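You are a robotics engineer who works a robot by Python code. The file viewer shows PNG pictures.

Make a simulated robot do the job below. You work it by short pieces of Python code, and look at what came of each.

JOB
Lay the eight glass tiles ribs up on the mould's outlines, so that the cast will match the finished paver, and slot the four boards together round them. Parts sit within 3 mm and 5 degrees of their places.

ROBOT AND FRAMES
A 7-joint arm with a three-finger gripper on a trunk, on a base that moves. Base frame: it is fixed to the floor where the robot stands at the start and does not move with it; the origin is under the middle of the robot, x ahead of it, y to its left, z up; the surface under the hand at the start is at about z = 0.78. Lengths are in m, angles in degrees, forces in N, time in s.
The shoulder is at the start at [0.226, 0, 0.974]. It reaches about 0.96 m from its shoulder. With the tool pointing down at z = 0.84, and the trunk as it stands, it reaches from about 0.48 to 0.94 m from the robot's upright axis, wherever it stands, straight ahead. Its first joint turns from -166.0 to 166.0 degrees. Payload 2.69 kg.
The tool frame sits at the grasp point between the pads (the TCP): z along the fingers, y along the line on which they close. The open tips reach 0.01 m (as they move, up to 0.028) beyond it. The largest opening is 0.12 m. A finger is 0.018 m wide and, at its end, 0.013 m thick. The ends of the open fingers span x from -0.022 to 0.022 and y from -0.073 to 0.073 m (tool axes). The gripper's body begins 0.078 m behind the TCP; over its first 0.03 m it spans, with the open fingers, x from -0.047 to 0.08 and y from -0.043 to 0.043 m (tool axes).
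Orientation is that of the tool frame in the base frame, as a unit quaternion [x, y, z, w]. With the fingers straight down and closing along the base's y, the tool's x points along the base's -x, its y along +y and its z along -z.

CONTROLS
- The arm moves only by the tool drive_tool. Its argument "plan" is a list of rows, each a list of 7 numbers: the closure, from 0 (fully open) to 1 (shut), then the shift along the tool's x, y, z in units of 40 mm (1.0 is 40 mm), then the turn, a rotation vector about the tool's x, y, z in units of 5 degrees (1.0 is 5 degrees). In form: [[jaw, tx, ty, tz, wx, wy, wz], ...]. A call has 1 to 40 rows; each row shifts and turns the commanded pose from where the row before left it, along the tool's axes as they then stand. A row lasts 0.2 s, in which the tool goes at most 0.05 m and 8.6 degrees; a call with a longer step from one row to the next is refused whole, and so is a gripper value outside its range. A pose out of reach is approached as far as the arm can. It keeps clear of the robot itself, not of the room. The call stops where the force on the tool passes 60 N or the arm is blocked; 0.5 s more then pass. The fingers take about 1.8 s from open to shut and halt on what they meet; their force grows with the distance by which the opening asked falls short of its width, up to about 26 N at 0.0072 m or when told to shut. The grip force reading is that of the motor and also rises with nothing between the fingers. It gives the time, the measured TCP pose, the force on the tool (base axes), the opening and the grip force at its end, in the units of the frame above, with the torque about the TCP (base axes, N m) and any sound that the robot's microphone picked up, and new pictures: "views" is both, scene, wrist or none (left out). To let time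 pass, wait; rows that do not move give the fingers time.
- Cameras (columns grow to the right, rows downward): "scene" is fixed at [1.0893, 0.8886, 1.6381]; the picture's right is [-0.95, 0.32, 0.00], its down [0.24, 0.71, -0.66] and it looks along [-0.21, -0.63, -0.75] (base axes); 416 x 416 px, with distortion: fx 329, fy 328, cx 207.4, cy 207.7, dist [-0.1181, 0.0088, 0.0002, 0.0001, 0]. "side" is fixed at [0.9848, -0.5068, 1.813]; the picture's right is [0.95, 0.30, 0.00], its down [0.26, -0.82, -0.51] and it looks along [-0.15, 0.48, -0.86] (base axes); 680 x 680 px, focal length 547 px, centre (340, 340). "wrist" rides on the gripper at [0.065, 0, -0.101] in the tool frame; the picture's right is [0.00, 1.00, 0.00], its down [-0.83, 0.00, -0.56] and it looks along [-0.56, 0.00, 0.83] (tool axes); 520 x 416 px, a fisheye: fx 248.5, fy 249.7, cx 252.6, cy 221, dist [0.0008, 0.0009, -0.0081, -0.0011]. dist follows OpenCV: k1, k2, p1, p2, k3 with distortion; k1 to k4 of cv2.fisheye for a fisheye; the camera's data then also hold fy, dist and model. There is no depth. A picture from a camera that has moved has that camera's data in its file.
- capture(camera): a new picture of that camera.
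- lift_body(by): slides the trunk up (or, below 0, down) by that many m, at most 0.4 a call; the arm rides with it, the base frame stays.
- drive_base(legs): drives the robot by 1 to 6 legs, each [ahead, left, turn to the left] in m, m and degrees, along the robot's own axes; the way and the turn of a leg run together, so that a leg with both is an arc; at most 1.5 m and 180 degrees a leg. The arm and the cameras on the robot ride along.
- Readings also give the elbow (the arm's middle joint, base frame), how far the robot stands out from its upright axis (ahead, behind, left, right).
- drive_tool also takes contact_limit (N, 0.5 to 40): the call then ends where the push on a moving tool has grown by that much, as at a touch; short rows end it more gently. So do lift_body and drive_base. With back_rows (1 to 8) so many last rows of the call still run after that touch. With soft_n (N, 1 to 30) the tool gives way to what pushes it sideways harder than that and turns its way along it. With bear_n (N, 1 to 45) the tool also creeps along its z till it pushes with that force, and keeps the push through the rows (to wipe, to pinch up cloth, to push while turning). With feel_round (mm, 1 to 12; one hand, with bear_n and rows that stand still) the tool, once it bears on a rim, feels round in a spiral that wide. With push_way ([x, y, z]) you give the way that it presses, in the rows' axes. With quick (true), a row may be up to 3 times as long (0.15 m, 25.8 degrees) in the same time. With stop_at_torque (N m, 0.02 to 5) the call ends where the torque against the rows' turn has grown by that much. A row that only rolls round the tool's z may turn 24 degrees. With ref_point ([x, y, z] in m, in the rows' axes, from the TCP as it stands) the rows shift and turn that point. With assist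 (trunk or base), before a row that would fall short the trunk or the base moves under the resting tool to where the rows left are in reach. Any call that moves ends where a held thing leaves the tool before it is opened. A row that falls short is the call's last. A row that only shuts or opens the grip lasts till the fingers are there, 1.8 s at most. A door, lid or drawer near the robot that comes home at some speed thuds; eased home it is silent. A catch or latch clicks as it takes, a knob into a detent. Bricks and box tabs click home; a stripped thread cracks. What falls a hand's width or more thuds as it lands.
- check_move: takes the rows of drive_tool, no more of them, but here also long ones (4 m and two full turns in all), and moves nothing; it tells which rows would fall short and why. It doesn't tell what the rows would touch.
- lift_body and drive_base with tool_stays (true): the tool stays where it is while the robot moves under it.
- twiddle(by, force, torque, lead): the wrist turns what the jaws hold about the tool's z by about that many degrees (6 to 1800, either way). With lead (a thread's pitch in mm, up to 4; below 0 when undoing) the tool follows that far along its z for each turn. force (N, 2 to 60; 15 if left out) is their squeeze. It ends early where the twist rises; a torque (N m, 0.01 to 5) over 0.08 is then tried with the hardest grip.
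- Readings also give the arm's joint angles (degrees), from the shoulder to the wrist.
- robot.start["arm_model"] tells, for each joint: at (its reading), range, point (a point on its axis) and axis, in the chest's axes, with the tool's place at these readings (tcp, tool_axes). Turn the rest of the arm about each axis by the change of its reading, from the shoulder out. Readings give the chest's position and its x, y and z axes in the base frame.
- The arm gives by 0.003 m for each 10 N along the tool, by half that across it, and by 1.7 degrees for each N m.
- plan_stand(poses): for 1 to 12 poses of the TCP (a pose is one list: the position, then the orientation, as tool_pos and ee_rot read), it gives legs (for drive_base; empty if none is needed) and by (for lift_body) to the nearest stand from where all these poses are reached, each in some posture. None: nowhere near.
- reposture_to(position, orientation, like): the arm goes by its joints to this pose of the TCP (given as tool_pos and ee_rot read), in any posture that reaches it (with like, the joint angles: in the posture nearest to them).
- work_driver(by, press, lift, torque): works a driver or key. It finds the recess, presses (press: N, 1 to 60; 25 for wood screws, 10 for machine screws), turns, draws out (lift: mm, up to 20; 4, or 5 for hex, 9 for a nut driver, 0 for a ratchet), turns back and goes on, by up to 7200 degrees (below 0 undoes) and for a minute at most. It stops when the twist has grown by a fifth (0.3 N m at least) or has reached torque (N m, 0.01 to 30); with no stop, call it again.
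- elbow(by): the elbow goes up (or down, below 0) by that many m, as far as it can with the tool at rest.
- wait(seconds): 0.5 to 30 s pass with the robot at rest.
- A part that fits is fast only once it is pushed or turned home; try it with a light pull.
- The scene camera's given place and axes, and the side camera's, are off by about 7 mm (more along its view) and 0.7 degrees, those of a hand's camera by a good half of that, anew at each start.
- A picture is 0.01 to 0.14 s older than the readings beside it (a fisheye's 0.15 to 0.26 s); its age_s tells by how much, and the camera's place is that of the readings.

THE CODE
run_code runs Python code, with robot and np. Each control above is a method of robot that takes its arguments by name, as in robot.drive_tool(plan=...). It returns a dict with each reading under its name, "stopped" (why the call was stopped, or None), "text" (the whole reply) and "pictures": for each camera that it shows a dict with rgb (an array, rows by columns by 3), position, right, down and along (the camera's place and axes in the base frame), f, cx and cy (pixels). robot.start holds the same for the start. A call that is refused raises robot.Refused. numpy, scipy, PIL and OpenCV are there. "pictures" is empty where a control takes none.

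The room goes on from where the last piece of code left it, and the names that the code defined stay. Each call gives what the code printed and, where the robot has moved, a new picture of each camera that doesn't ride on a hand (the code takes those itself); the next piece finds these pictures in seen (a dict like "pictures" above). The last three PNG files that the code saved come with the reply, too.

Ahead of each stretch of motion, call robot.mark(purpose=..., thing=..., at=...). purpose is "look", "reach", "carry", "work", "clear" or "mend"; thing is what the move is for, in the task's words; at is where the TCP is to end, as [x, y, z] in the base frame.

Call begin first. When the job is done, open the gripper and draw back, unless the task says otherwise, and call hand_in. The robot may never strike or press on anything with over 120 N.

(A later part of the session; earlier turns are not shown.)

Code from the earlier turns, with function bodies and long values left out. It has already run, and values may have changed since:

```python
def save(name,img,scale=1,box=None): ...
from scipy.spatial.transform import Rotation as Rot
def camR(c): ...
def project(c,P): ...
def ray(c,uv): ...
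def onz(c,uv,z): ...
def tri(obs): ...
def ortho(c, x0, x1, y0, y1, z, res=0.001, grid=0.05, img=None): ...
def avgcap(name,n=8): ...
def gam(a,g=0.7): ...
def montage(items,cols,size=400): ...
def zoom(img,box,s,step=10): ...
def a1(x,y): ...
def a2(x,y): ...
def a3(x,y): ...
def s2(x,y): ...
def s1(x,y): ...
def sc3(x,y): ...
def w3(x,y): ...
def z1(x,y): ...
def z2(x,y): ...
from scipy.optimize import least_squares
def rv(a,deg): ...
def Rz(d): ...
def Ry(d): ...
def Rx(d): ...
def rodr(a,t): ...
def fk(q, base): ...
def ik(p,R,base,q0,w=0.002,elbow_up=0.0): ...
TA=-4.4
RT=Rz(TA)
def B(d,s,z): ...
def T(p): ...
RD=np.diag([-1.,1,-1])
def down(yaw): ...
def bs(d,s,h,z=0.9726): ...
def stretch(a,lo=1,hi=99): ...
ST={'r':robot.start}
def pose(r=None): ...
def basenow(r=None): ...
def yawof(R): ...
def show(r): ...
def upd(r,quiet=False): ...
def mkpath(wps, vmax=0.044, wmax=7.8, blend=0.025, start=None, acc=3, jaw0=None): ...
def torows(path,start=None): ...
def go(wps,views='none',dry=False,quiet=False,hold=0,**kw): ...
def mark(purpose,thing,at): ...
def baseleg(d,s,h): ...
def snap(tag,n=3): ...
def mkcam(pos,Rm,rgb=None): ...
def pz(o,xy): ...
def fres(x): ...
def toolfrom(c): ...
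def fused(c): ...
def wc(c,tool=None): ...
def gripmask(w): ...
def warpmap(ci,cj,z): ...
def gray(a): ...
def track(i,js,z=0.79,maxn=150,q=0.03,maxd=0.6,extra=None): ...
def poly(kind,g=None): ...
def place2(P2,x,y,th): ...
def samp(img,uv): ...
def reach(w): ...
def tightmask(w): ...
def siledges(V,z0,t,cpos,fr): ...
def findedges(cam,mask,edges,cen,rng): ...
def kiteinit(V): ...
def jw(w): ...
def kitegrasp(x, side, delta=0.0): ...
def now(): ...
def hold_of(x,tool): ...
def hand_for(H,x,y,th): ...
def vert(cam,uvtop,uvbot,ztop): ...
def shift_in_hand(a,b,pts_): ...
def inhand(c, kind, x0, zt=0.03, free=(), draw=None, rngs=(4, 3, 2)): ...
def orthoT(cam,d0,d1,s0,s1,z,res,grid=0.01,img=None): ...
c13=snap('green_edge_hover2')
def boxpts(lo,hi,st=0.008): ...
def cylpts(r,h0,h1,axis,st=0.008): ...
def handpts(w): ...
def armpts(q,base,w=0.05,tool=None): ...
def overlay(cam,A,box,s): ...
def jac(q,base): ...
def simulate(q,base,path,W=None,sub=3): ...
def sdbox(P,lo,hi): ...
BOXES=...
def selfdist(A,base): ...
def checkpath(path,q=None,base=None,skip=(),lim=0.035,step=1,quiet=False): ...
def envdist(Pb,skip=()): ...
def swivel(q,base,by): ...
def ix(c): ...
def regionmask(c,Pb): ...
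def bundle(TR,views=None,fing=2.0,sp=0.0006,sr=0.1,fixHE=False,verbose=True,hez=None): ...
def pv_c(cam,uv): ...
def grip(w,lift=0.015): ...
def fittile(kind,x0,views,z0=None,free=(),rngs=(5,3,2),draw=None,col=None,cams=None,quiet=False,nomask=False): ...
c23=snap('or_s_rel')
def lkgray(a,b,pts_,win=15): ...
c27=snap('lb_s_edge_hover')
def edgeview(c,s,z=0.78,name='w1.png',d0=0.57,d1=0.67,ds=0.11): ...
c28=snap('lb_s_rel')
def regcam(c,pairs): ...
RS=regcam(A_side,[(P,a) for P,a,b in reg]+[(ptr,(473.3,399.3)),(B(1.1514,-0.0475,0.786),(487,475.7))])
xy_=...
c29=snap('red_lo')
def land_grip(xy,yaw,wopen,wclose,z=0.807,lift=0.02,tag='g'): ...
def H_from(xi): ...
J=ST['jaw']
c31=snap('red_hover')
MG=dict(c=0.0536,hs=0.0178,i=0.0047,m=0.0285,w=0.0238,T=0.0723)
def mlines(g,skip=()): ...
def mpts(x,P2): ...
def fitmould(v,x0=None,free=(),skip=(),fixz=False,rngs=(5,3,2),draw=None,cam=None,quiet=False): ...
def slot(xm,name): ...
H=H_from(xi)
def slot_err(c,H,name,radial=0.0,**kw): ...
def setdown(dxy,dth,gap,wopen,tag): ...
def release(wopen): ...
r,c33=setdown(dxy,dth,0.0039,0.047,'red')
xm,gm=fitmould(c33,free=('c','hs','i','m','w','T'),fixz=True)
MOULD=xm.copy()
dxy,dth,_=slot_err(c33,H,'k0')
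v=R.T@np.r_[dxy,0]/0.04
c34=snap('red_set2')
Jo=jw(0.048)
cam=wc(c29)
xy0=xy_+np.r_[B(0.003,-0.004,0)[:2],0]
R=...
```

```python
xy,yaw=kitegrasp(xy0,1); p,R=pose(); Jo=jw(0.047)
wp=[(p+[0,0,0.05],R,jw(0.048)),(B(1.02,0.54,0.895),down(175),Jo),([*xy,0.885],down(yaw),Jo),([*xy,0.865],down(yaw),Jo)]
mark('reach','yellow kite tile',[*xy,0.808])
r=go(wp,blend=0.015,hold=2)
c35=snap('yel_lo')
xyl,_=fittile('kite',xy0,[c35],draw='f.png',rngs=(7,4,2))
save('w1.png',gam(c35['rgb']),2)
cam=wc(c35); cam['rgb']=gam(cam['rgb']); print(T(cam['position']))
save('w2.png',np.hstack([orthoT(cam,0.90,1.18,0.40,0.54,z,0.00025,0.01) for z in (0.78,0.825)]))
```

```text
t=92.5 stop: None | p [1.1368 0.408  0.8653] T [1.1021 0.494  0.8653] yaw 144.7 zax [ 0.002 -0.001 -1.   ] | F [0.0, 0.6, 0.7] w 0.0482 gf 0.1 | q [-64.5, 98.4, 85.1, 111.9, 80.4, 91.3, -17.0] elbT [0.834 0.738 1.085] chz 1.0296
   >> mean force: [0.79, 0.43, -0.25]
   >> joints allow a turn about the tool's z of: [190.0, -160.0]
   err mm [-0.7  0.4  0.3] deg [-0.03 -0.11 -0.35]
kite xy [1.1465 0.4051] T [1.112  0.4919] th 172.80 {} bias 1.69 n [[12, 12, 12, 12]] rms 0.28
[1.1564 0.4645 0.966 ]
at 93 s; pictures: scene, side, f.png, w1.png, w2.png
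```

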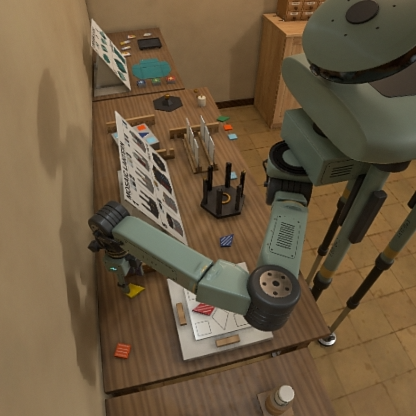

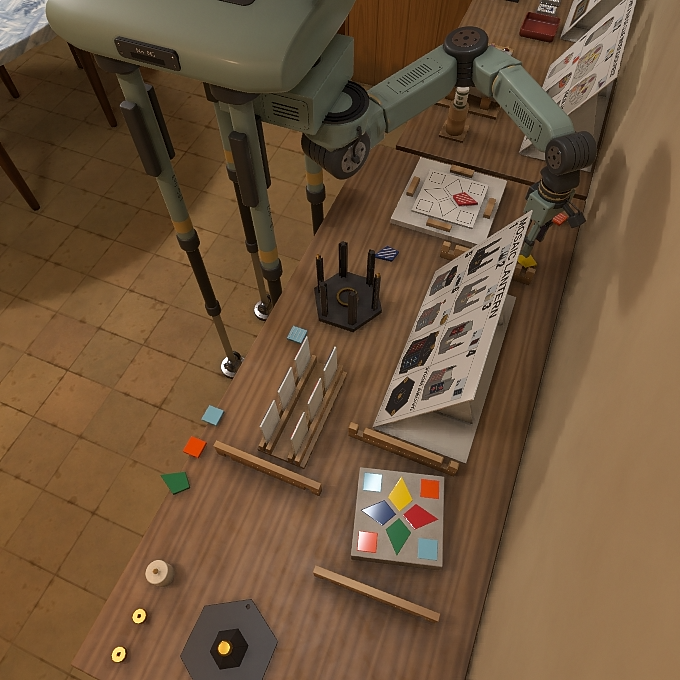

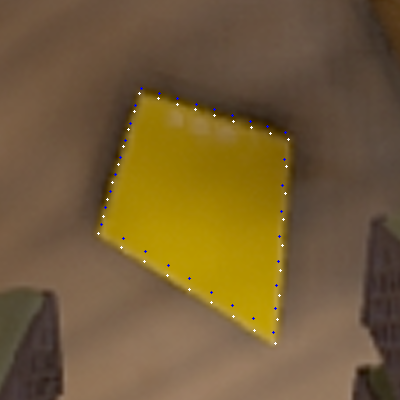

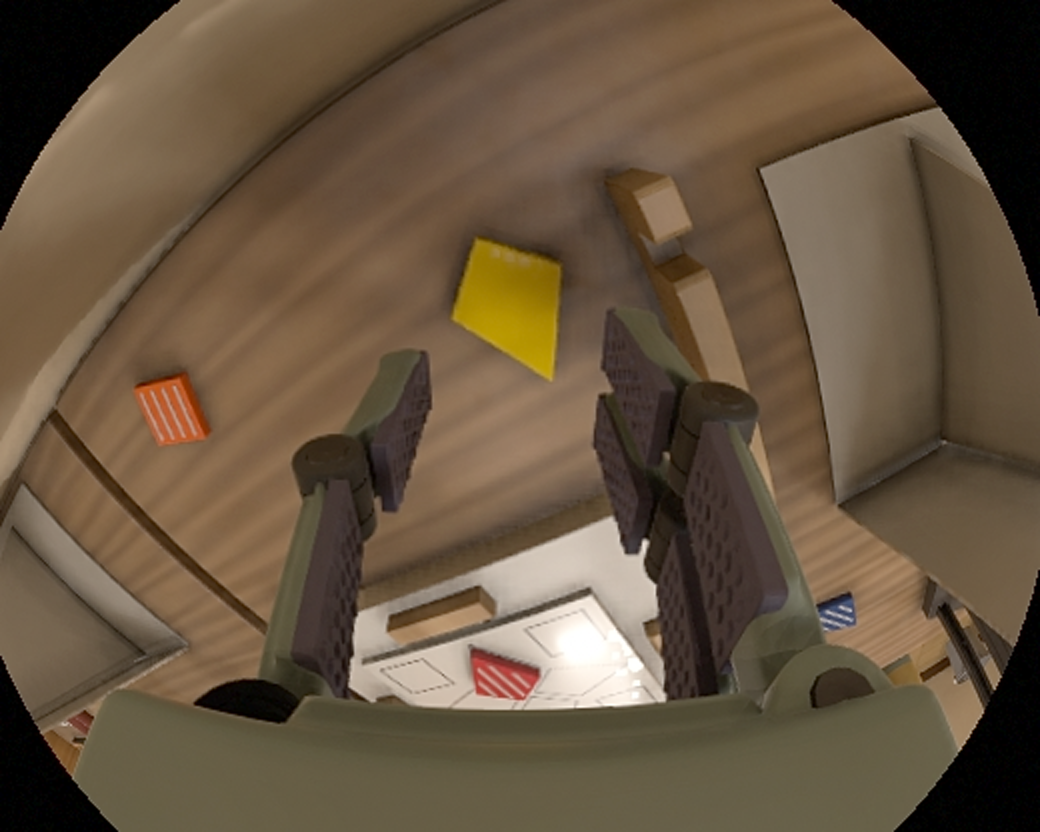

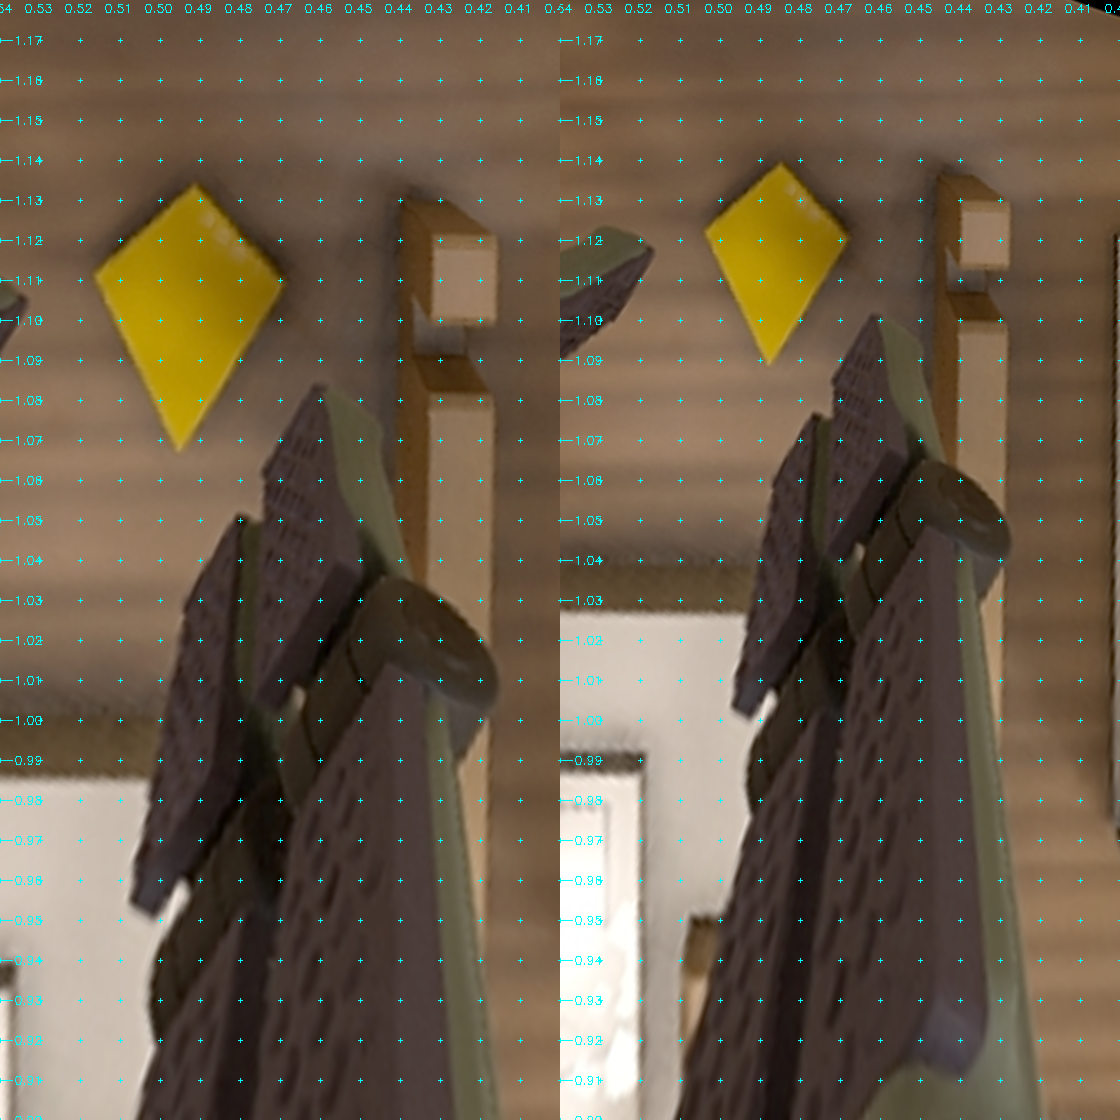

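```python
BOXES['b1']=([0.914,0.428,0.78],[1.129,0.440,0.825])
xy,yaw=kitegrasp(xyl,1); print(T([*xy,0]),yaw)
r,c36=land_grip(xy,yaw,0.0475,0.0372,z=0.8074,lift=0.025,tag='yel')
xi,_=inhand(c36,'kite',[-0.0107,0,28.5],zt=0.0245,draw='f.png')
```

```text
[1.1028 0.4975 0.    ] 144.35191785964793
t=94.2 stop: None | p [1.1368 0.4107 0.8069] T [1.1019 0.4967 0.8069] yaw 144.8 zax [ 0. -0. -1.] | F [-1.1, 1.3, 6.2] w 0.0482 gf 0.1 | q [-64.6, 94.6, 91.1, 112.7, 86.1, 87.2, -17.1] elbT [0.836 0.74  1.059] chz 1.0297
   >> mean force: [-0.28, 0.83, 5.97]
   >> joints allow a turn about the tool's z of: [180.0, -150.0]
   err mm [-0.9 -0.7 -0.5] deg [0.   0.   0.48]
t=96.6 stop: None | p [1.1381 0.4106 0.8316] T [1.1032 0.4967 0.8316] yaw 144.4 zax [ 0.002 -0.001 -1.   ] | F [0.8, 0.2, 0.9] w 0.0404 gf 9.6 | q [-64.8, 96.3, 88.7, 112.6, 83.7, 88.7, -16.5] elbT [0.834 0.739 1.07 ] chz 1.0295
   >> joints allow a turn about the tool's z of: [180.0, -160.0]
kite xy [-0.0121  0.0004] T [-0.012  -0.0005] th 28.65 {} bias 1.73 n [[0, 12, 9, 12]] rms 1.19
at 97 s; pictures: scene, side, f.png
```

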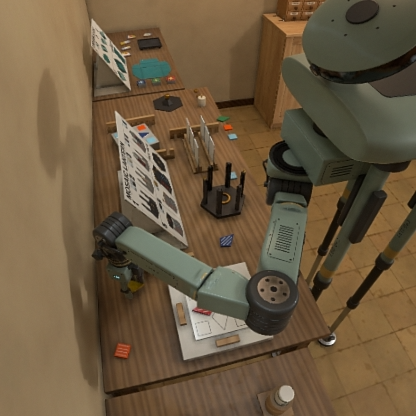

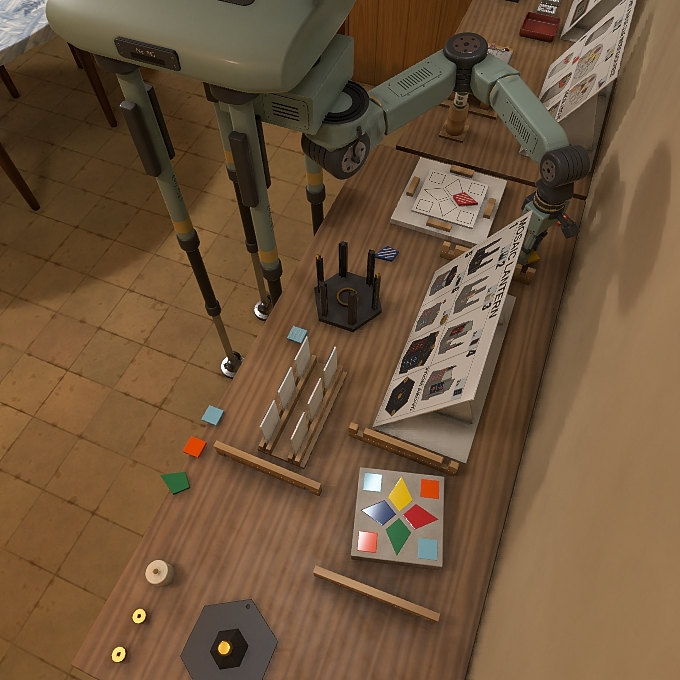

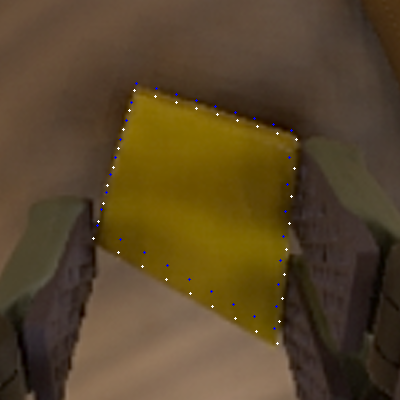

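```python
H=H_from([-0.011,0.0003,28.5]); J=ST['jaw']
tg=B(0.631,-0.055,0); xy,yaw=hand_for(H,tg[0],tg[1],180+TA); p,R=now()
wp=[(p+[0,0,0.06]+B(0,0.005,0),R,J),(B(0.92,0.49,0.95),down(145),J),(B(0.85,0.22,1.0),down(146),J),(B(0.66,-0.02,0.98),down(yaw),J),([*xy,0.91],down(yaw),J),([*xy,0.824],down(yaw),J)]
pk=dict(blend=0.02,vmax=0.036,acc=4)
qs,best=checkpath(mkpath(wp,**pk),lim=0.04)
if min(v[0] for k,v in best.items() if k!=('fing','b1'))>0.015:
    mark('carry','yellow kite tile',np.r_[xy,0.808]+B(-0.01,0,0))
    r=go(wp,start=(p,R),hold=2,**pk)
    c37=snap('yel_edge_hover'); edgeview(c37,-0.08,d0=0.55,d1=0.68)
```

```text
32 rows q [  41.  113.  103.  107.   71.   71. -114.] elb [0.876 0.185 1.164] err 0.0000 margin [80.  1. 44.  6. 81. 19. 58.] self 0.101 {'fing-b1': (19, 0), 'body-wall': (25, 0), 'body-panes': (25, 31)}
t=103.5 stop: None | p [ 0.6172 -0.099   0.8238] T [ 0.623  -0.0514  0.8238] yaw 147.0 zax [-0.001  0.004 -1.   ] | F [-0.5, 0.4, -0.4] w 0.0404 gf 9.4 | q [39.7, 100.6, 93.6, 107.2, 80.7, 83.5, -117.4] elbT [0.901 0.175 1.094] chz 1.0294
   >> mean force: [-0.43, -0.09, -0.35]
   >> joints allow a turn about the tool's z of: [290.0, -60.0]
   err mm [ 1.4 -2.  -0.2] deg [ 0.25  0.04 -0.09]
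cam [ 0.6787 -0.079   0.9235]
at 104 s; pictures: scene, side, w1.png
```

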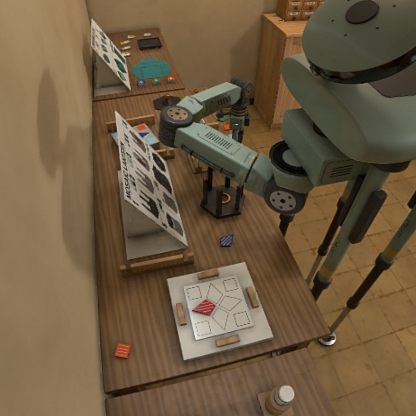

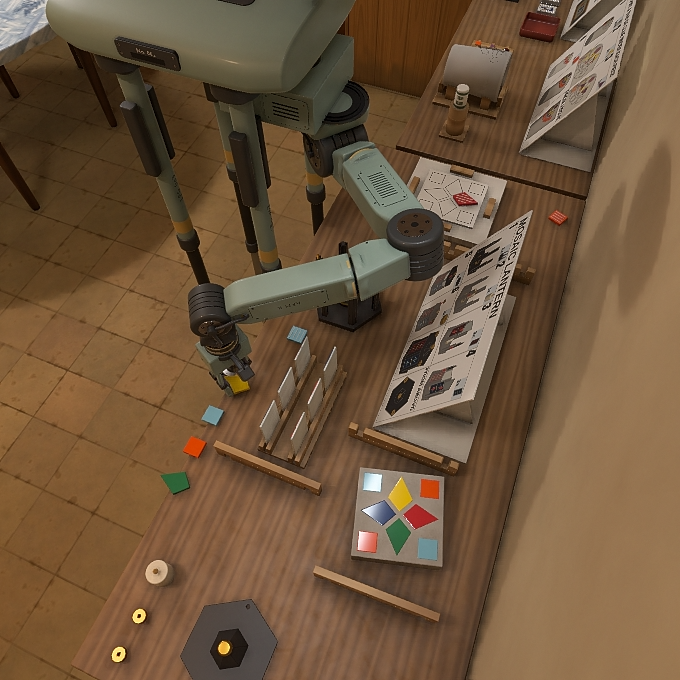

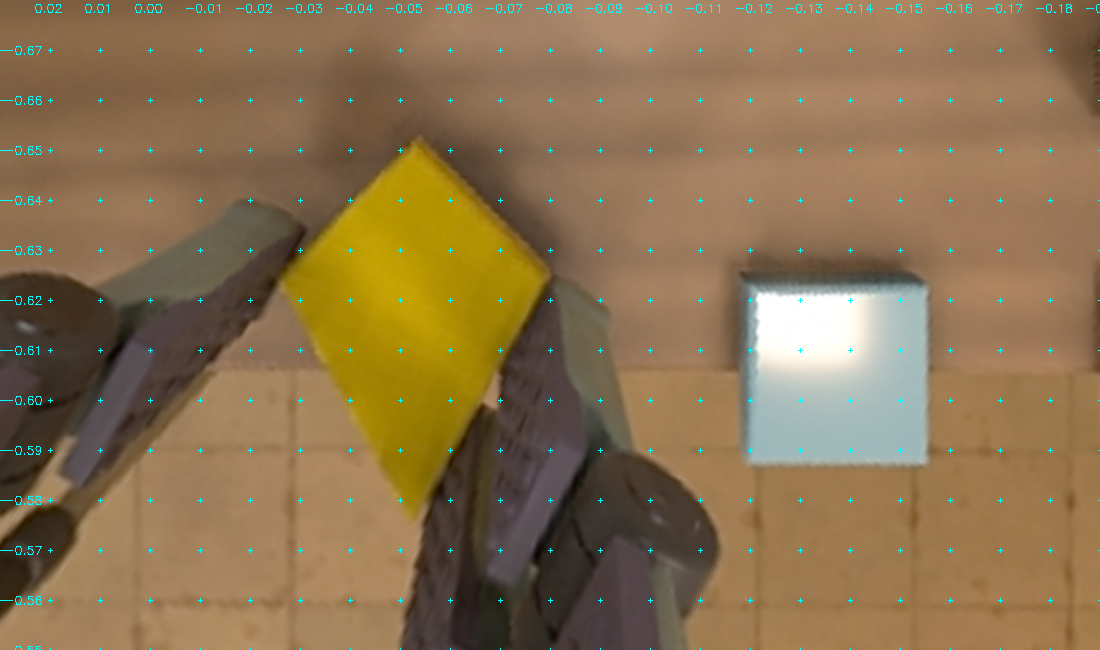

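```python
ims=[]
for c in (c37,c28,c27):
    cam=wc(c); cam['rgb']=gam(cam['rgb']); ims.append(orthoT(cam,0.57,0.655,-0.32,0.0,0.78,0.00025,0.01))
save('w1.png',np.vstack(ims))
S3,_=avgcap('side',3); RS2=dict(RS); RS2['rgb']=gam(S3['rgb'])
save('w2.png',orthoT(RS2,0.57,0.655,-0.32,0.0,0.782,0.00025,0.01))
```

```text
at 104 s; pictures: w1.png, w2.png
```

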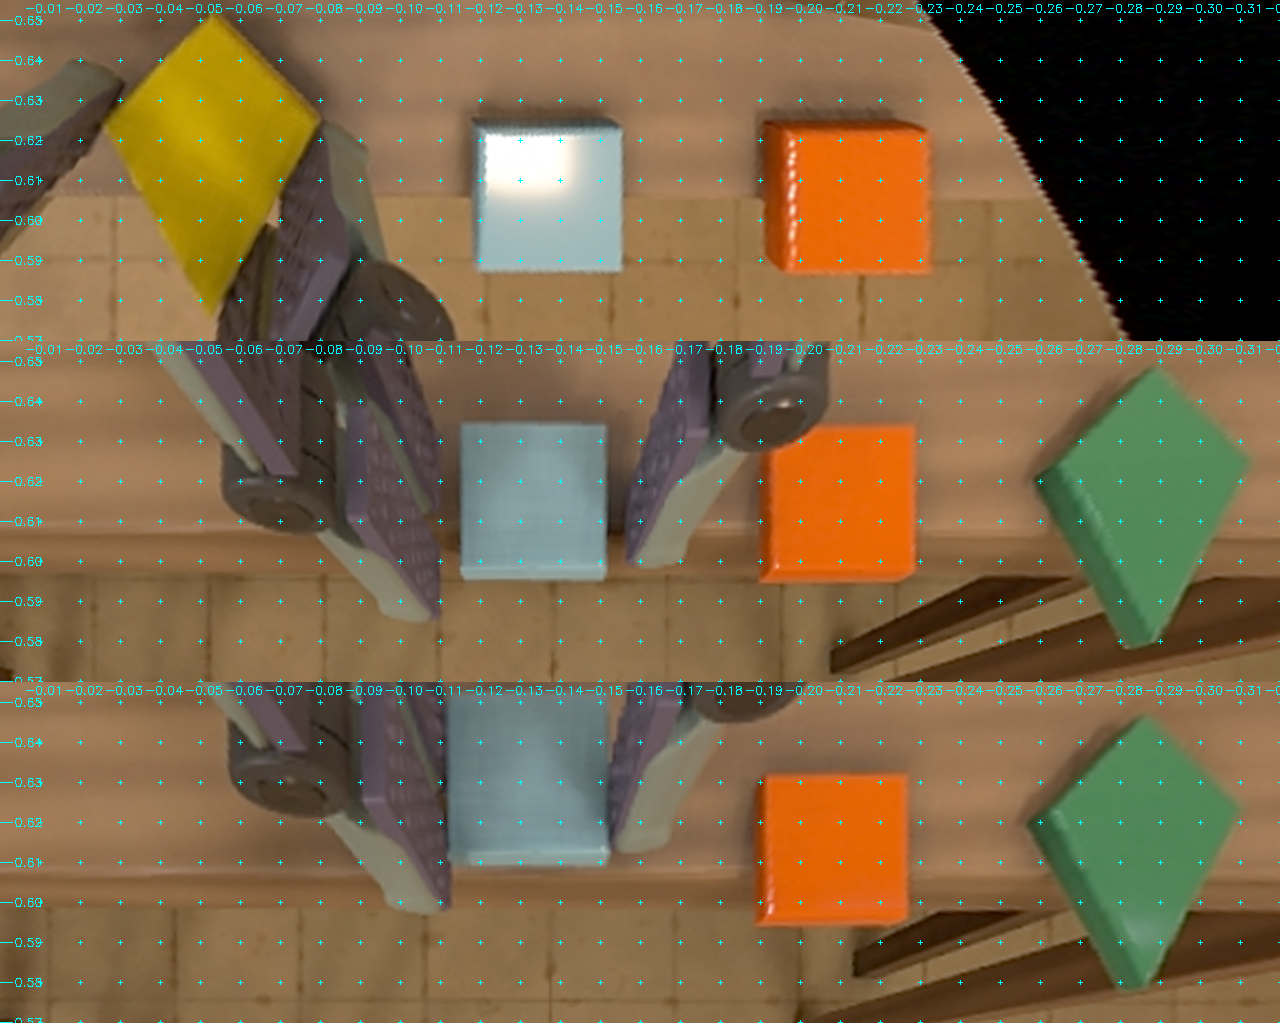

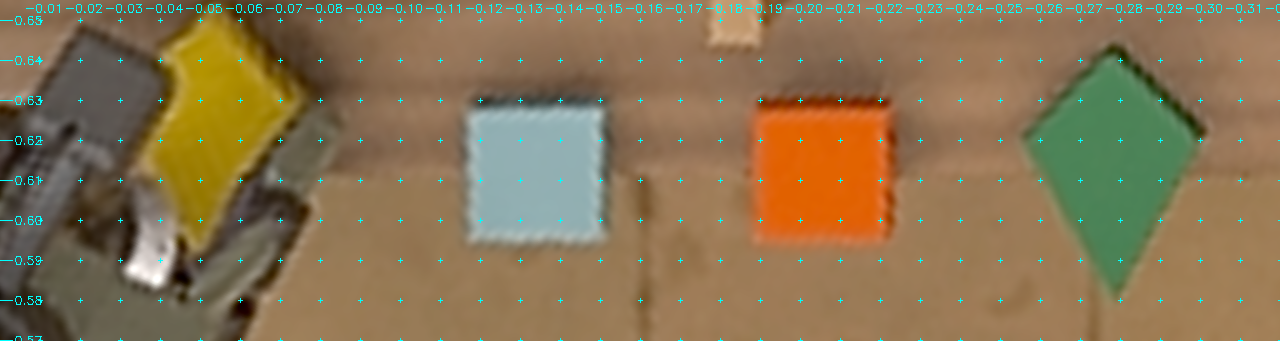

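```python
for c in (c35,c29,c36):
    try: _=fitmould(c,rngs=(6,4,2))
    except Exception as e: print(e)
for c in (c28,c27,c37,c23): _=fittile('square',[*B(0.611,-0.205,0)[:2],TA],[c])
for c in (c28,c37): _=fittile('square',[*B(0.611,-0.134,0)[:2],TA],[c],col=(110,135,140))
xi,_=inhand(c37,'kite',[-0.011,0,28.5],zt=0.0245)
p,R=now(); org=p+R@RD@np.r_[xi[:2],-0.025]; print('origin now',T(org))
tgt=p+B(0.6215-T(org)[0],0,0); tgt[2]=0.8081
r=go([(tgt,R,J)],start=(p,R),vmax=0.008,hold=2)
c38=snap('yel_set'); edgeview(c38,-0.08,d0=0.55,d1=0.68)
```

```text
mould T [0.892  0.6001 0.8063] th 2.50 tilt [-0.06  0.15] n 31 rms 0.69 {}
mould T [0.8827 0.6025 0.8037] th -4.92 tilt [-0.   -0.02] n 26 rms 0.08 {}
arrays used as indices must be of integer (or boolean) type
square xy [ 0.5936 -0.2526] T [ 0.6112 -0.2063] th -3.07 {} bias 1.79 n [[9, 12, 12, 4]] rms 0.42
square xy [ 0.5935 -0.2515] T [ 0.6111 -0.2052] th -3.96 {} bias 1.39 n [[12, 12, 12, 12]] rms 0.61
square xy [ 0.591  -0.2529] T [ 0.6086 -0.2068] th -3.65 {} bias 1.36 n [[12, 12, 12, 12]] rms 0.55
square xy [ 0.5938 -0.2508] T [ 0.6113 -0.2045] th -4.18 {} bias 1.36 n [[0, 12, 12, 12]] rms 0.34
square xy [ 0.6001 -0.1794] T [ 0.6121 -0.1328] th -4.49 {} bias 2.10 n [[0, 12, 12, 12]] rms 0.18
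square xy [ 0.5961 -0.1811] T [ 0.6083 -0.1348] th -3.27 {} bias 0.60 n [[12, 12, 12, 12]] rms 0.44
kite xy [-0.0114 -0.0001] T [-0.0114 -0.001 ] th 28.64 {} bias 0.49 n [[0, 12, 8, 12]] rms 0.20
origin now [ 0.6331 -0.0561  0.7982]
t=105.0 stop: None | p [ 0.6053 -0.097   0.8086] T [ 0.611  -0.0503  0.8086] yaw 147.1 zax [ 0. -0. -1.] | F [2.1, 1.0, 0.7] w 0.0404 gf 9.0 | q [41.4, 99.6, 95.1, 107.2, 82.1, 82.3, -119.1] elbT [0.895 0.168 1.087] chz 1.0295
   >> mean force: [0.6, 0.13, 1.39]
   >> joints allow a turn about the tool's z of: [290.0, -60.0]
   err mm [-0.4  0.6  0.5] deg [-0.21 -0.06  0.08]
cam [ 0.6666 -0.0776  0.9093]
at 105 s; pictures: scene, side, w1.png
```

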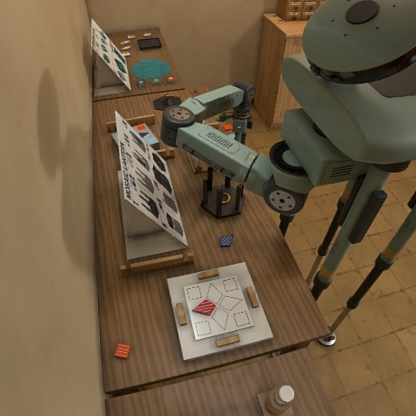

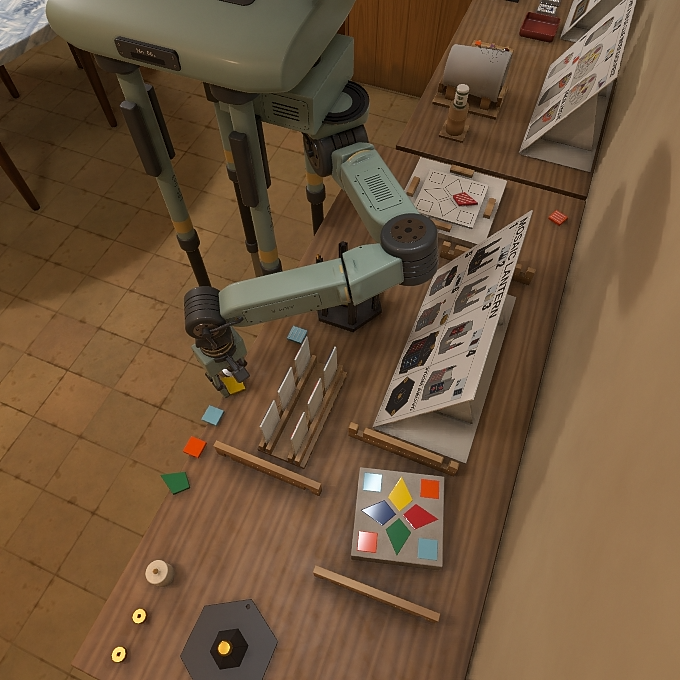

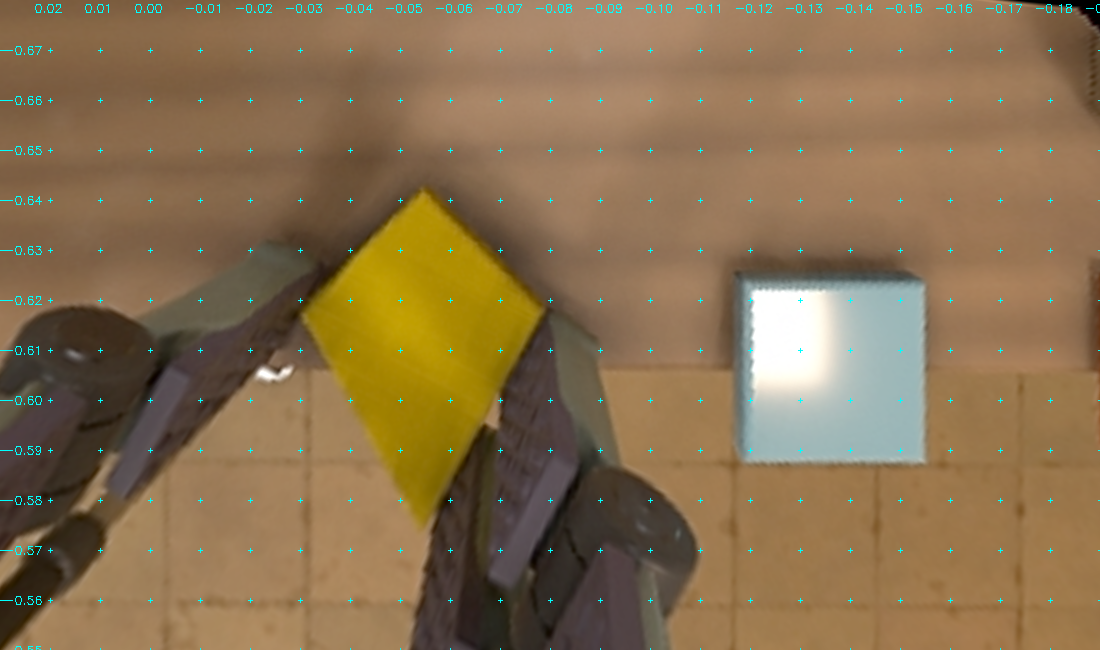

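```python
release(0.048); Jo=jw(0.048)
def level(roll):
    # tool z along +d; roll 0: camera to the right, two fingers below; roll about tool z
    R0=RT@np.array([[0,-1,0],[0,0,-1],[1,0,0.]]).T
    return R0@Rz(roll)
p,R=pose()
wp0=[(p+[0,0,0.04],R,Jo),(p+B(-0.03,0,0.10),down(125),Jo)]
pa0=mkpath(wp0); qs,_=checkpath(pa0,lim=0.03); q0=qs[-1]
Jf=jw(0.026)
for d,s,h in [(-0.22,-0.05,0),(-0.2,0.1,0),(-0.12,0.1,-10),(-0.1,-0.1,0)]:
    base=bs(d,s,h,1.03); st=fk(q0,base)[:2]; print('---',d,s,h,T(st[0]))
    pa=mkpath([(B(0.52,-0.055,0.783),level(0),Jf),(B(0.575,-0.055,0.783),level(0),Jf)],start=st); qs,_=checkpath(pa,q0,base,lim=0.02)
    pb=mkpath([(B(0.575,-0.28,0.783),level(0),Jf)],start=pa[-1][:2]); qs,_=checkpath(pb,qs[-1],base,lim=0.0)
```

```text
6 rows q [ 44. 105.  85. 104.  74.  91. -98.] elb [0.871 0.165 1.127] err 0.0000 margin [120.  19.  53.  40.  83.  24.  54.] self 0.179 {}
--- -0.22 -0.05 0 [-0.0602 -0.5329  0.9092]
21 rows q [ -5. 122. 140. 133. 158. 104. -61.] elb [ 0.326 -0.042  1.198] err 0.1955 margin [121.   2.   7.   2.   6.   1.  74.] self 0.114 {}
8 rows q [  7. 111. 140. 113. 158. 100. -55.] elb [ 0.346 -0.116  1.134] err 0.1877 margin [157.   1.   7.  15.   6.  12. 111.] self 0.185 {}
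--- -0.2 0.1 0 [-0.0402 -0.3829  0.9092]
19 rows q [  6. 117. 144. 125. 156. 104. -62.] elb [0.355 0.046 1.17 ] err 0.1100 margin [121.   6.   3.   9.   8.   3.  74.] self 0.157 {}
8 rows q [ 19.  98. 140.  92. 160.  98. -51.] elb [ 0.358 -0.041  1.054] err 0.1035 margin [145.   8.   3.  24.   1.  11. 110.] self 0.210 {}
--- -0.12 0.1 -10 [-0.0465 -0.4034  0.9092]
19 rows q [ -7. 114. 147. 135. 161. 115. -67.] elb [0.443 0.025 1.147] err 0.0835 margin [121.   7.   0.   1.   3.   0.  74.] self 0.102 {}
8 rows q [ 10. 101. 142. 107. 157. 110. -57.] elb [ 0.433 -0.08   1.069] err 0.0759 margin [154.  11.   0.  13.   3.   0. 106.] self 0.232 {}
--- -0.1 -0.1 0 [ 0.0598 -0.5829  0.9092]
20 rows q [ -4. 123. 141. 143. 156. 112. -66.] elb [ 0.443 -0.1    1.203] err 0.2132 margin [121.   1.   6.   4.   8.   3.  74.] self 0.090 {}
8 rows q [  6. 114. 141. 131. 156. 112. -63.] elb [ 0.461 -0.159  1.152] err 0.2041 margin [158.   0.   6.   3.   8.   3. 105.] self 0.183 {}
at 106 s; pictures: scene, side
```

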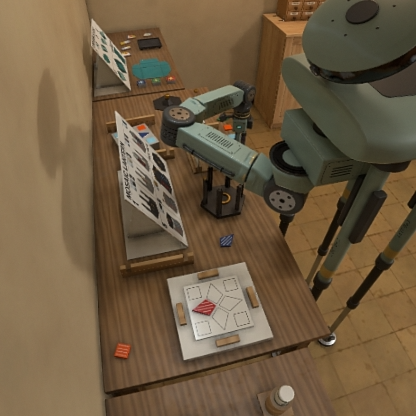

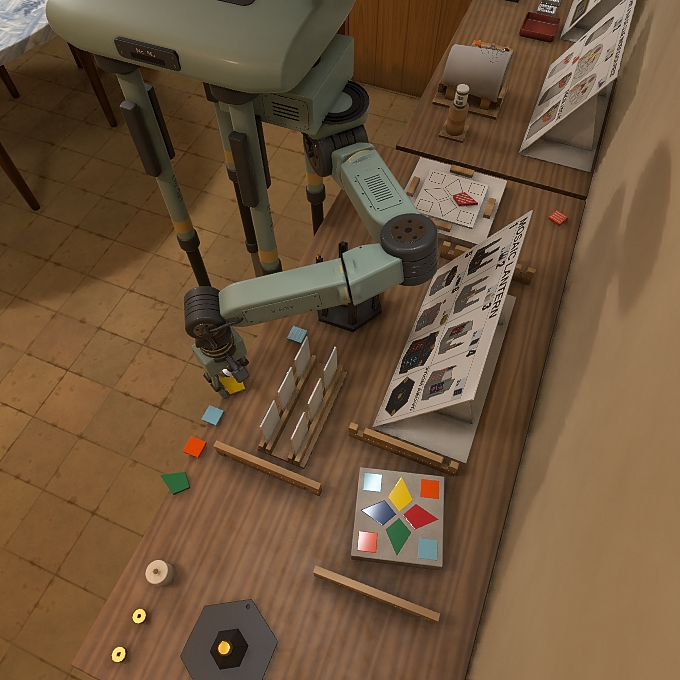

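```python
def solve_fix(p,R,base,q0,j,val):
    def f(q):
        pp,RR,_,_=fk(q,base); return np.r_[(pp-p)*100,Rot.from_matrix(RR@R.T).as_rotvec()*30,(q[j]-val)*0.3]
    s=least_squares(f,np.array(q0,float)); return s.x,s.cost
for d,s,h,z in [(-0.22,-0.05,0,1.03),(-0.28,-0.1,0,0.97),(-0.15,0.15,-15,1.03),(-0.05,0.25,-25,1.03)]:
    base=bs(d,s,h,z); print('---',d,s,h,z)
    for j3 in (30,55,80,105):
        out=[]
        for sy in (-0.055,-0.28):
            q1,cst=solve_fix(B(0.575,sy,0.783),level(0),base,[-30,50,j3,100,40,-60,0],2,j3); q1=(q1+180)%360-180
            out.append((q1.round(0).tolist(),T(fk(q1,base)[2][3]).round(2).tolist(),round(float(selfdist(armpts(q1,base),base)),3),cst<1e-3))
        print(out)
```

```text
--- -0.22 -0.05 0 1.03
[([-32.0, -8.0, 30.0, 121.0, -5.0, -24.0, -81.0], [-0.0, -0.08, 0.67], 0.04, np.True_), ([6.0, 5.0, 30.0, 109.0, 60.0, -43.0, -145.0], [0.06, -0.07, 0.67], 0.097, np.True_)]
[([-62.0, -14.0, 55.0, 121.0, -17.0, -26.0, -63.0], [0.0, -0.12, 0.68], 0.015, np.True_), ([-17.0, 7.0, 55.0, 109.0, 59.0, -45.0, -147.0], [0.07, -0.06, 0.67], 0.114, np.True_)]
[([-89.0, -25.0, 74.0, 120.0, -27.0, -33.0, -42.0], [0.04, -0.19, 0.7], 0.036, np.False_), ([-36.0, 15.0, 80.0, 109.0, 57.0, -53.0, -153.0], [0.11, -0.02, 0.68], 0.137, np.True_)]
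[([-89.0, 30.0, 109.0, 120.0, 34.0, -36.0, -148.0], [0.04, 0.12, 0.71], 0.031, np.False_), ([-33.0, 52.0, 105.0, 109.0, 40.0, -82.0, -180.0], [0.26, 0.07, 0.8], 0.243, np.True_)]
--- -0.28 -0.1 0 0.97
[([-35.0, 7.0, 30.0, 117.0, -9.0, -33.0, -86.0], [0.02, -0.07, 0.62], 0.098, np.True_), ([-2.0, 13.0, 30.0, 110.0, 42.0, -43.0, -131.0], [0.06, -0.11, 0.63], 0.14, np.True_)]
[([-57.0, 11.0, 55.0, 117.0, -4.0, -32.0, -95.0], [0.02, -0.04, 0.62], 0.086, np.True_), ([-22.0, 18.0, 55.0, 110.0, 42.0, -48.0, -139.0], [0.08, -0.08, 0.63], 0.173, np.True_)]
[([-75.0, 23.0, 80.0, 117.0, 8.0, -33.0, -119.0], [0.02, 0.03, 0.64], 0.082, np.True_), ([-37.0, 34.0, 80.0, 110.0, 40.0, -59.0, -154.0], [0.13, -0.0, 0.68], 0.184, np.True_)]
[([-72.0, 64.0, 105.0, 117.0, 30.0, -48.0, 179.0], [0.08, 0.19, 0.81], 0.168, np.True_), ([-35.0, 70.0, 105.0, 110.0, 25.0, -79.0, 173.0], [0.24, 0.06, 0.84], 0.287, np.True_)]
--- -0.15 0.15 -15 1.03
[([-21.0, -13.0, 30.0, 125.0, 50.0, -30.0, -129.0], [0.02, 0.07, 0.67], 0.024, np.True_), ([13.0, 14.0, 30.0, 99.0, 71.0, -62.0, -156.0], [0.16, 0.02, 0.69], 0.125, np.True_)]
[([-55.0, -23.0, 55.0, 125.0, 35.0, -21.0, -104.0], [-0.01, -0.01, 0.69], -0.037, np.True_), ([-6.0, 19.0, 55.0, 99.0, 66.0, -69.0, -159.0], [0.2, 0.04, 0.7], 0.165, np.True_)]
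[([-75.0, -32.0, 70.0, 123.0, 25.0, -20.0, -84.0], [0.01, -0.08, 0.72], -0.009, np.False_), ([-19.0, 33.0, 80.0, 99.0, 55.0, -82.0, -167.0], [0.27, 0.07, 0.73], 0.213, np.True_)]
[([-76.0, 36.0, 113.0, 124.0, 48.0, -69.0, -163.0], [0.19, 0.25, 0.73], 0.073, np.False_), ([-18.0, 63.0, 105.0, 99.0, 28.0, -102.0, 171.0], [0.39, 0.07, 0.86], 0.31, np.True_)]
--- -0.05 0.25 -25 1.03
[([-14.0, -19.0, 30.0, 129.0, 73.0, -42.0, -146.0], [0.06, 0.16, 0.68], 0.012, np.True_), ([17.0, 16.0, 30.0, 96.0, 76.0, -75.0, -159.0], [0.24, 0.06, 0.69], 0.128, np.True_)]
[([-58.0, -40.0, 55.0, 129.0, 68.0, -14.0, -125.0], [-0.01, 0.01, 0.74], -0.037, np.True_), ([-2.0, 22.0, 55.0, 96.0, 69.0, -83.0, -162.0], [0.28, 0.07, 0.7], 0.171, np.True_)]
[([-65.0, -38.0, 67.0, 127.0, -107.0, 23.0, 54.0], [0.01, -0.01, 0.74], -0.036, np.False_), ([-14.0, 36.0, 80.0, 96.0, 55.0, -97.0, -169.0], [0.36, 0.08, 0.74], 0.233, np.True_)]
[([-65.0, 42.0, 116.0, 127.0, 52.0, -96.0, -167.0], [0.35, 0.28, 0.75], 0.117, np.False_), ([-12.0, 64.0, 105.0, 96.0, 23.0, -115.0, 168.0], [0.46, 0.05, 0.87], 0.325, np.True_)]
at 106 s; pictures: none, as the robot has not moved
```

```python
def jpath(qa,qb,base,n=20,jaw=0.8):
    out=[]
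    for t in np.linspace(0,1,n):
        q=np.array(qa)*(1-t)+np.array(qb)*t; p,R,P,_=fk(q,base); A=armpts(q,base,0.03)
        out.append((T(p).round(2).tolist(),T(P[3]).round(2).tolist(),round(float(min(min(envdist(X).values()) for X in A.values())),3),round(float(selfdist(A,base)),3)))
    return out
base=bs(-0.28,-0.12,0,0.99)
qF,_=solve_fix(B(0.53,-0.055,0.79),level(0),base,[-30,10,30,110,0,-35,-90],2,30); print(qF.round(0))
for o in jpath(q0,qF,base,12): print(o)
pa=mkpath([(B(0.575,-0.055,0.783),level(0),Jf),(B(0.55,-0.055,0.783),level(0),Jf),(B(0.575,-0.28,0.783),level(0),Jf)],start=fk(qF,base)[:2]); qs,_=checkpath(pa,qF,base,lim=0.0); print(np.array(qs)[::2].round(0))
save('w1.png',gam(c13['rgb']),2,(200,0,520,200))
```

```text
[-41.  -1.  30. 123. -20. -34. -73.]
([-0.12, -0.6, 0.87], [0.17, -0.39, 1.09], 0.471, 0.179)
([-0.15, -0.59, 0.87], [0.21, -0.36, 1.03], 0.407, 0.219)
([-0.15, -0.6, 0.92], [0.24, -0.32, 0.97], 0.357, 0.248)
([-0.12, -0.62, 0.98], [0.26, -0.28, 0.92], 0.327, 0.256)
([-0.05, -0.63, 1.06], [0.27, -0.23, 0.86], 0.295, 0.255)
([0.07, -0.62, 1.11], [0.25, -0.18, 0.81], 0.292, 0.28)
([0.21, -0.57, 1.14], [0.23, -0.14, 0.76], 0.306, 0.288)
([0.35, -0.49, 1.13], [0.19, -0.11, 0.72], 0.29, 0.263)
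([0.47, -0.38, 1.08], [0.14, -0.09, 0.68], 0.247, 0.22)
([0.54, -0.26, 1.0], [0.08, -0.08, 0.66], 0.174, 0.163)
([0.56, -0.15, 0.9], [0.03, -0.09, 0.64], 0.087, 0.108)
([0.53, -0.06, 0.79], [-0.02, -0.12, 0.63], 0.048, 0.085)
9 rows q [ -15.   12.   41.  110.   42.  -40. -133.] elb [ 0.048 -0.117  0.643] err 0.0000 margin [124.  67. 106.  26. 122.  75.  39.] self 0.085 {}
[[ -40.    1.   30.  121.  -19.  -33.  -75.]
 [ -38.    2.   32.  118.  -13.  -31.  -80.]
 [ -30.    3.   36.  118.   12.  -31. -102.]
 [ -20.    8.   40.  113.   34.  -36. -124.]
 [ -15.   12.   41.  110.   42.  -40. -133.]]
at 106 s; pictures: w1.png
```

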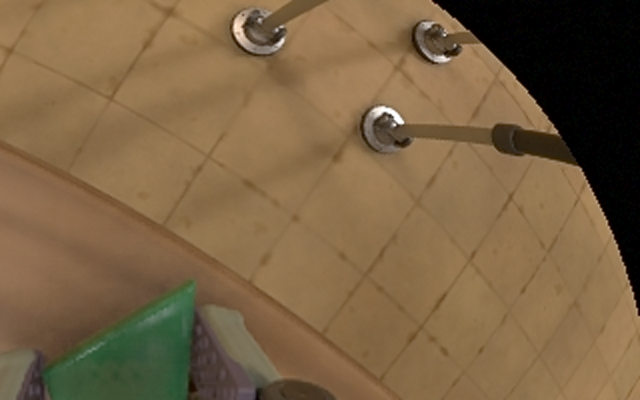

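```python
mark('clear','yellow kite tile',wp0[-1][0])
wp0=[(p+[0,0,0.04],R,Jo),(p+B(-0.03,0,0.10),down(130),jw(0.026))]
r=go(wp0)
mark('reach','yellow kite tile (to turn it over)',B(0.575,-0.055,0.783))
r=upd(robot.drive_base(legs=[baseleg(-0.28,-0.12,0)])); b=basenow(); print(T([b[0],b[1],0]),b[2]-TA)
tp=B(0.49,-0.055,0.795)
qF,_=solve_fix(tp,level(0),b,[-30,10,30,110,0,-35,-90],2,25); print(qF.round(0))
for o in jpath(ST['r']['joint angles'],qF,b,8): print(o)
```

```text
t=107.9 stop: None | p [ 0.576  -0.0967  0.9084] T [ 0.5817 -0.0522  0.9084] yaw 130.1 zax [-0.002  0.005 -1.   ] | F [-0.7, -0.2, 0.2] w 0.0268 gf 0.0 | q [44.6, 105.3, 85.0, 103.4, 73.8, 91.2, -103.4] elbT [0.871 0.164 1.13 ] chz 1.0285
   >> joints allow a turn about the tool's z of: [270.0, -70.0]
   err mm [ 0.7 -2.  -0.2] deg [0.3  0.11 0.1 ]
t=112.8 stop: None | p [-0.1675 -0.5924  0.9087] T [-0.1216 -0.6035  0.9087] yaw 130.8 zax [-0.002  0.005 -1.   ] | F [-0.4, -0.3, -0.2] w 0.0268 gf 0.2 | q [44.6, 105.3, 85.0, 103.4, 73.8, 91.2, -103.4] elbT [ 0.163 -0.387  1.126] chz 1.0309
[-0.2843 -0.1226  0.    ] 0.7000000000000002
[-39. -10.  25. 125. -30. -30. -59.]
([-0.12, -0.6, 0.91], [0.17, -0.39, 1.13], 0.497, 0.178)
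([-0.16, -0.59, 0.94], [0.23, -0.34, 1.03], 0.396, 0.24)
([-0.12, -0.61, 1.05], [0.26, -0.27, 0.93], 0.34, 0.243)
([0.04, -0.61, 1.15], [0.24, -0.19, 0.84], 0.31, 0.261)
([0.26, -0.53, 1.19], [0.19, -0.13, 0.77], 0.323, 0.259)
([0.45, -0.37, 1.11], [0.11, -0.1, 0.71], 0.274, 0.202)
([0.53, -0.19, 0.96], [0.01, -0.1, 0.68], 0.151, 0.109)
([0.49, -0.05, 0.79], [-0.07, -0.15, 0.67], 0.088, 0.036)
at 113 s; pictures: scene, side
```

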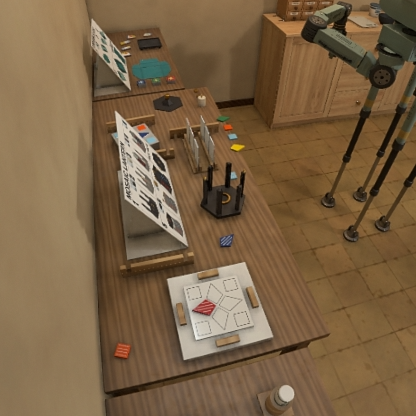

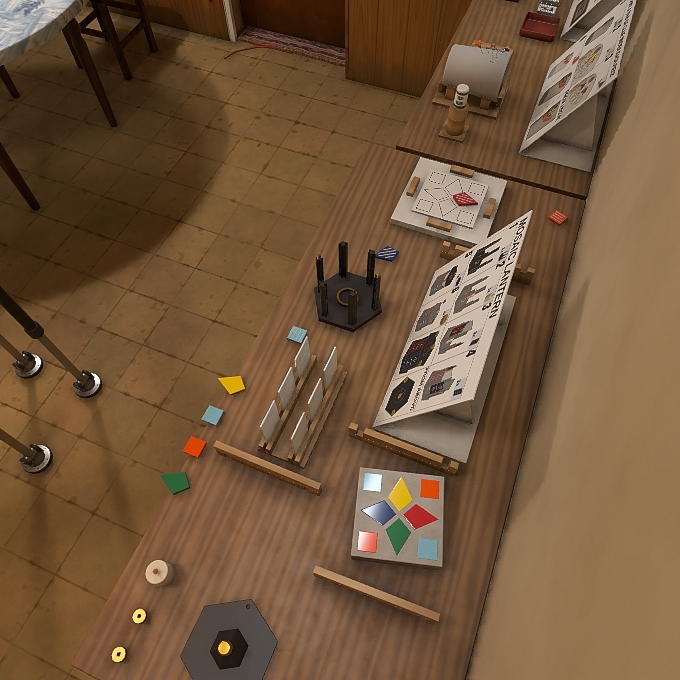

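```python
tp=B(0.47,-0.10,0.86)
qF,_=solve_fix(tp,level(0),basenow(),[-30,10,30,110,0,-35,-90],2,35); print(qF.round(0),selfdist(armpts(qF,basenow()),basenow()))
try:
    r=upd(robot.reposture_to(position=[float(x) for x in tp],orientation=[float(x) for x in Rot.from_matrix(level(0)).as_quat()],like=[float(x) for x in qF]))
    c39=snap('level0'); save('w1.png',gam(c39['rgb']),2)
except robot.Refused as e: print('refused',e)
```

```text
[-41. -10.  35. 135. -11. -38. -75.] 0.03124814504604565
refused it found no way there; nothing moved
at 113 s; pictures: scene, side
```

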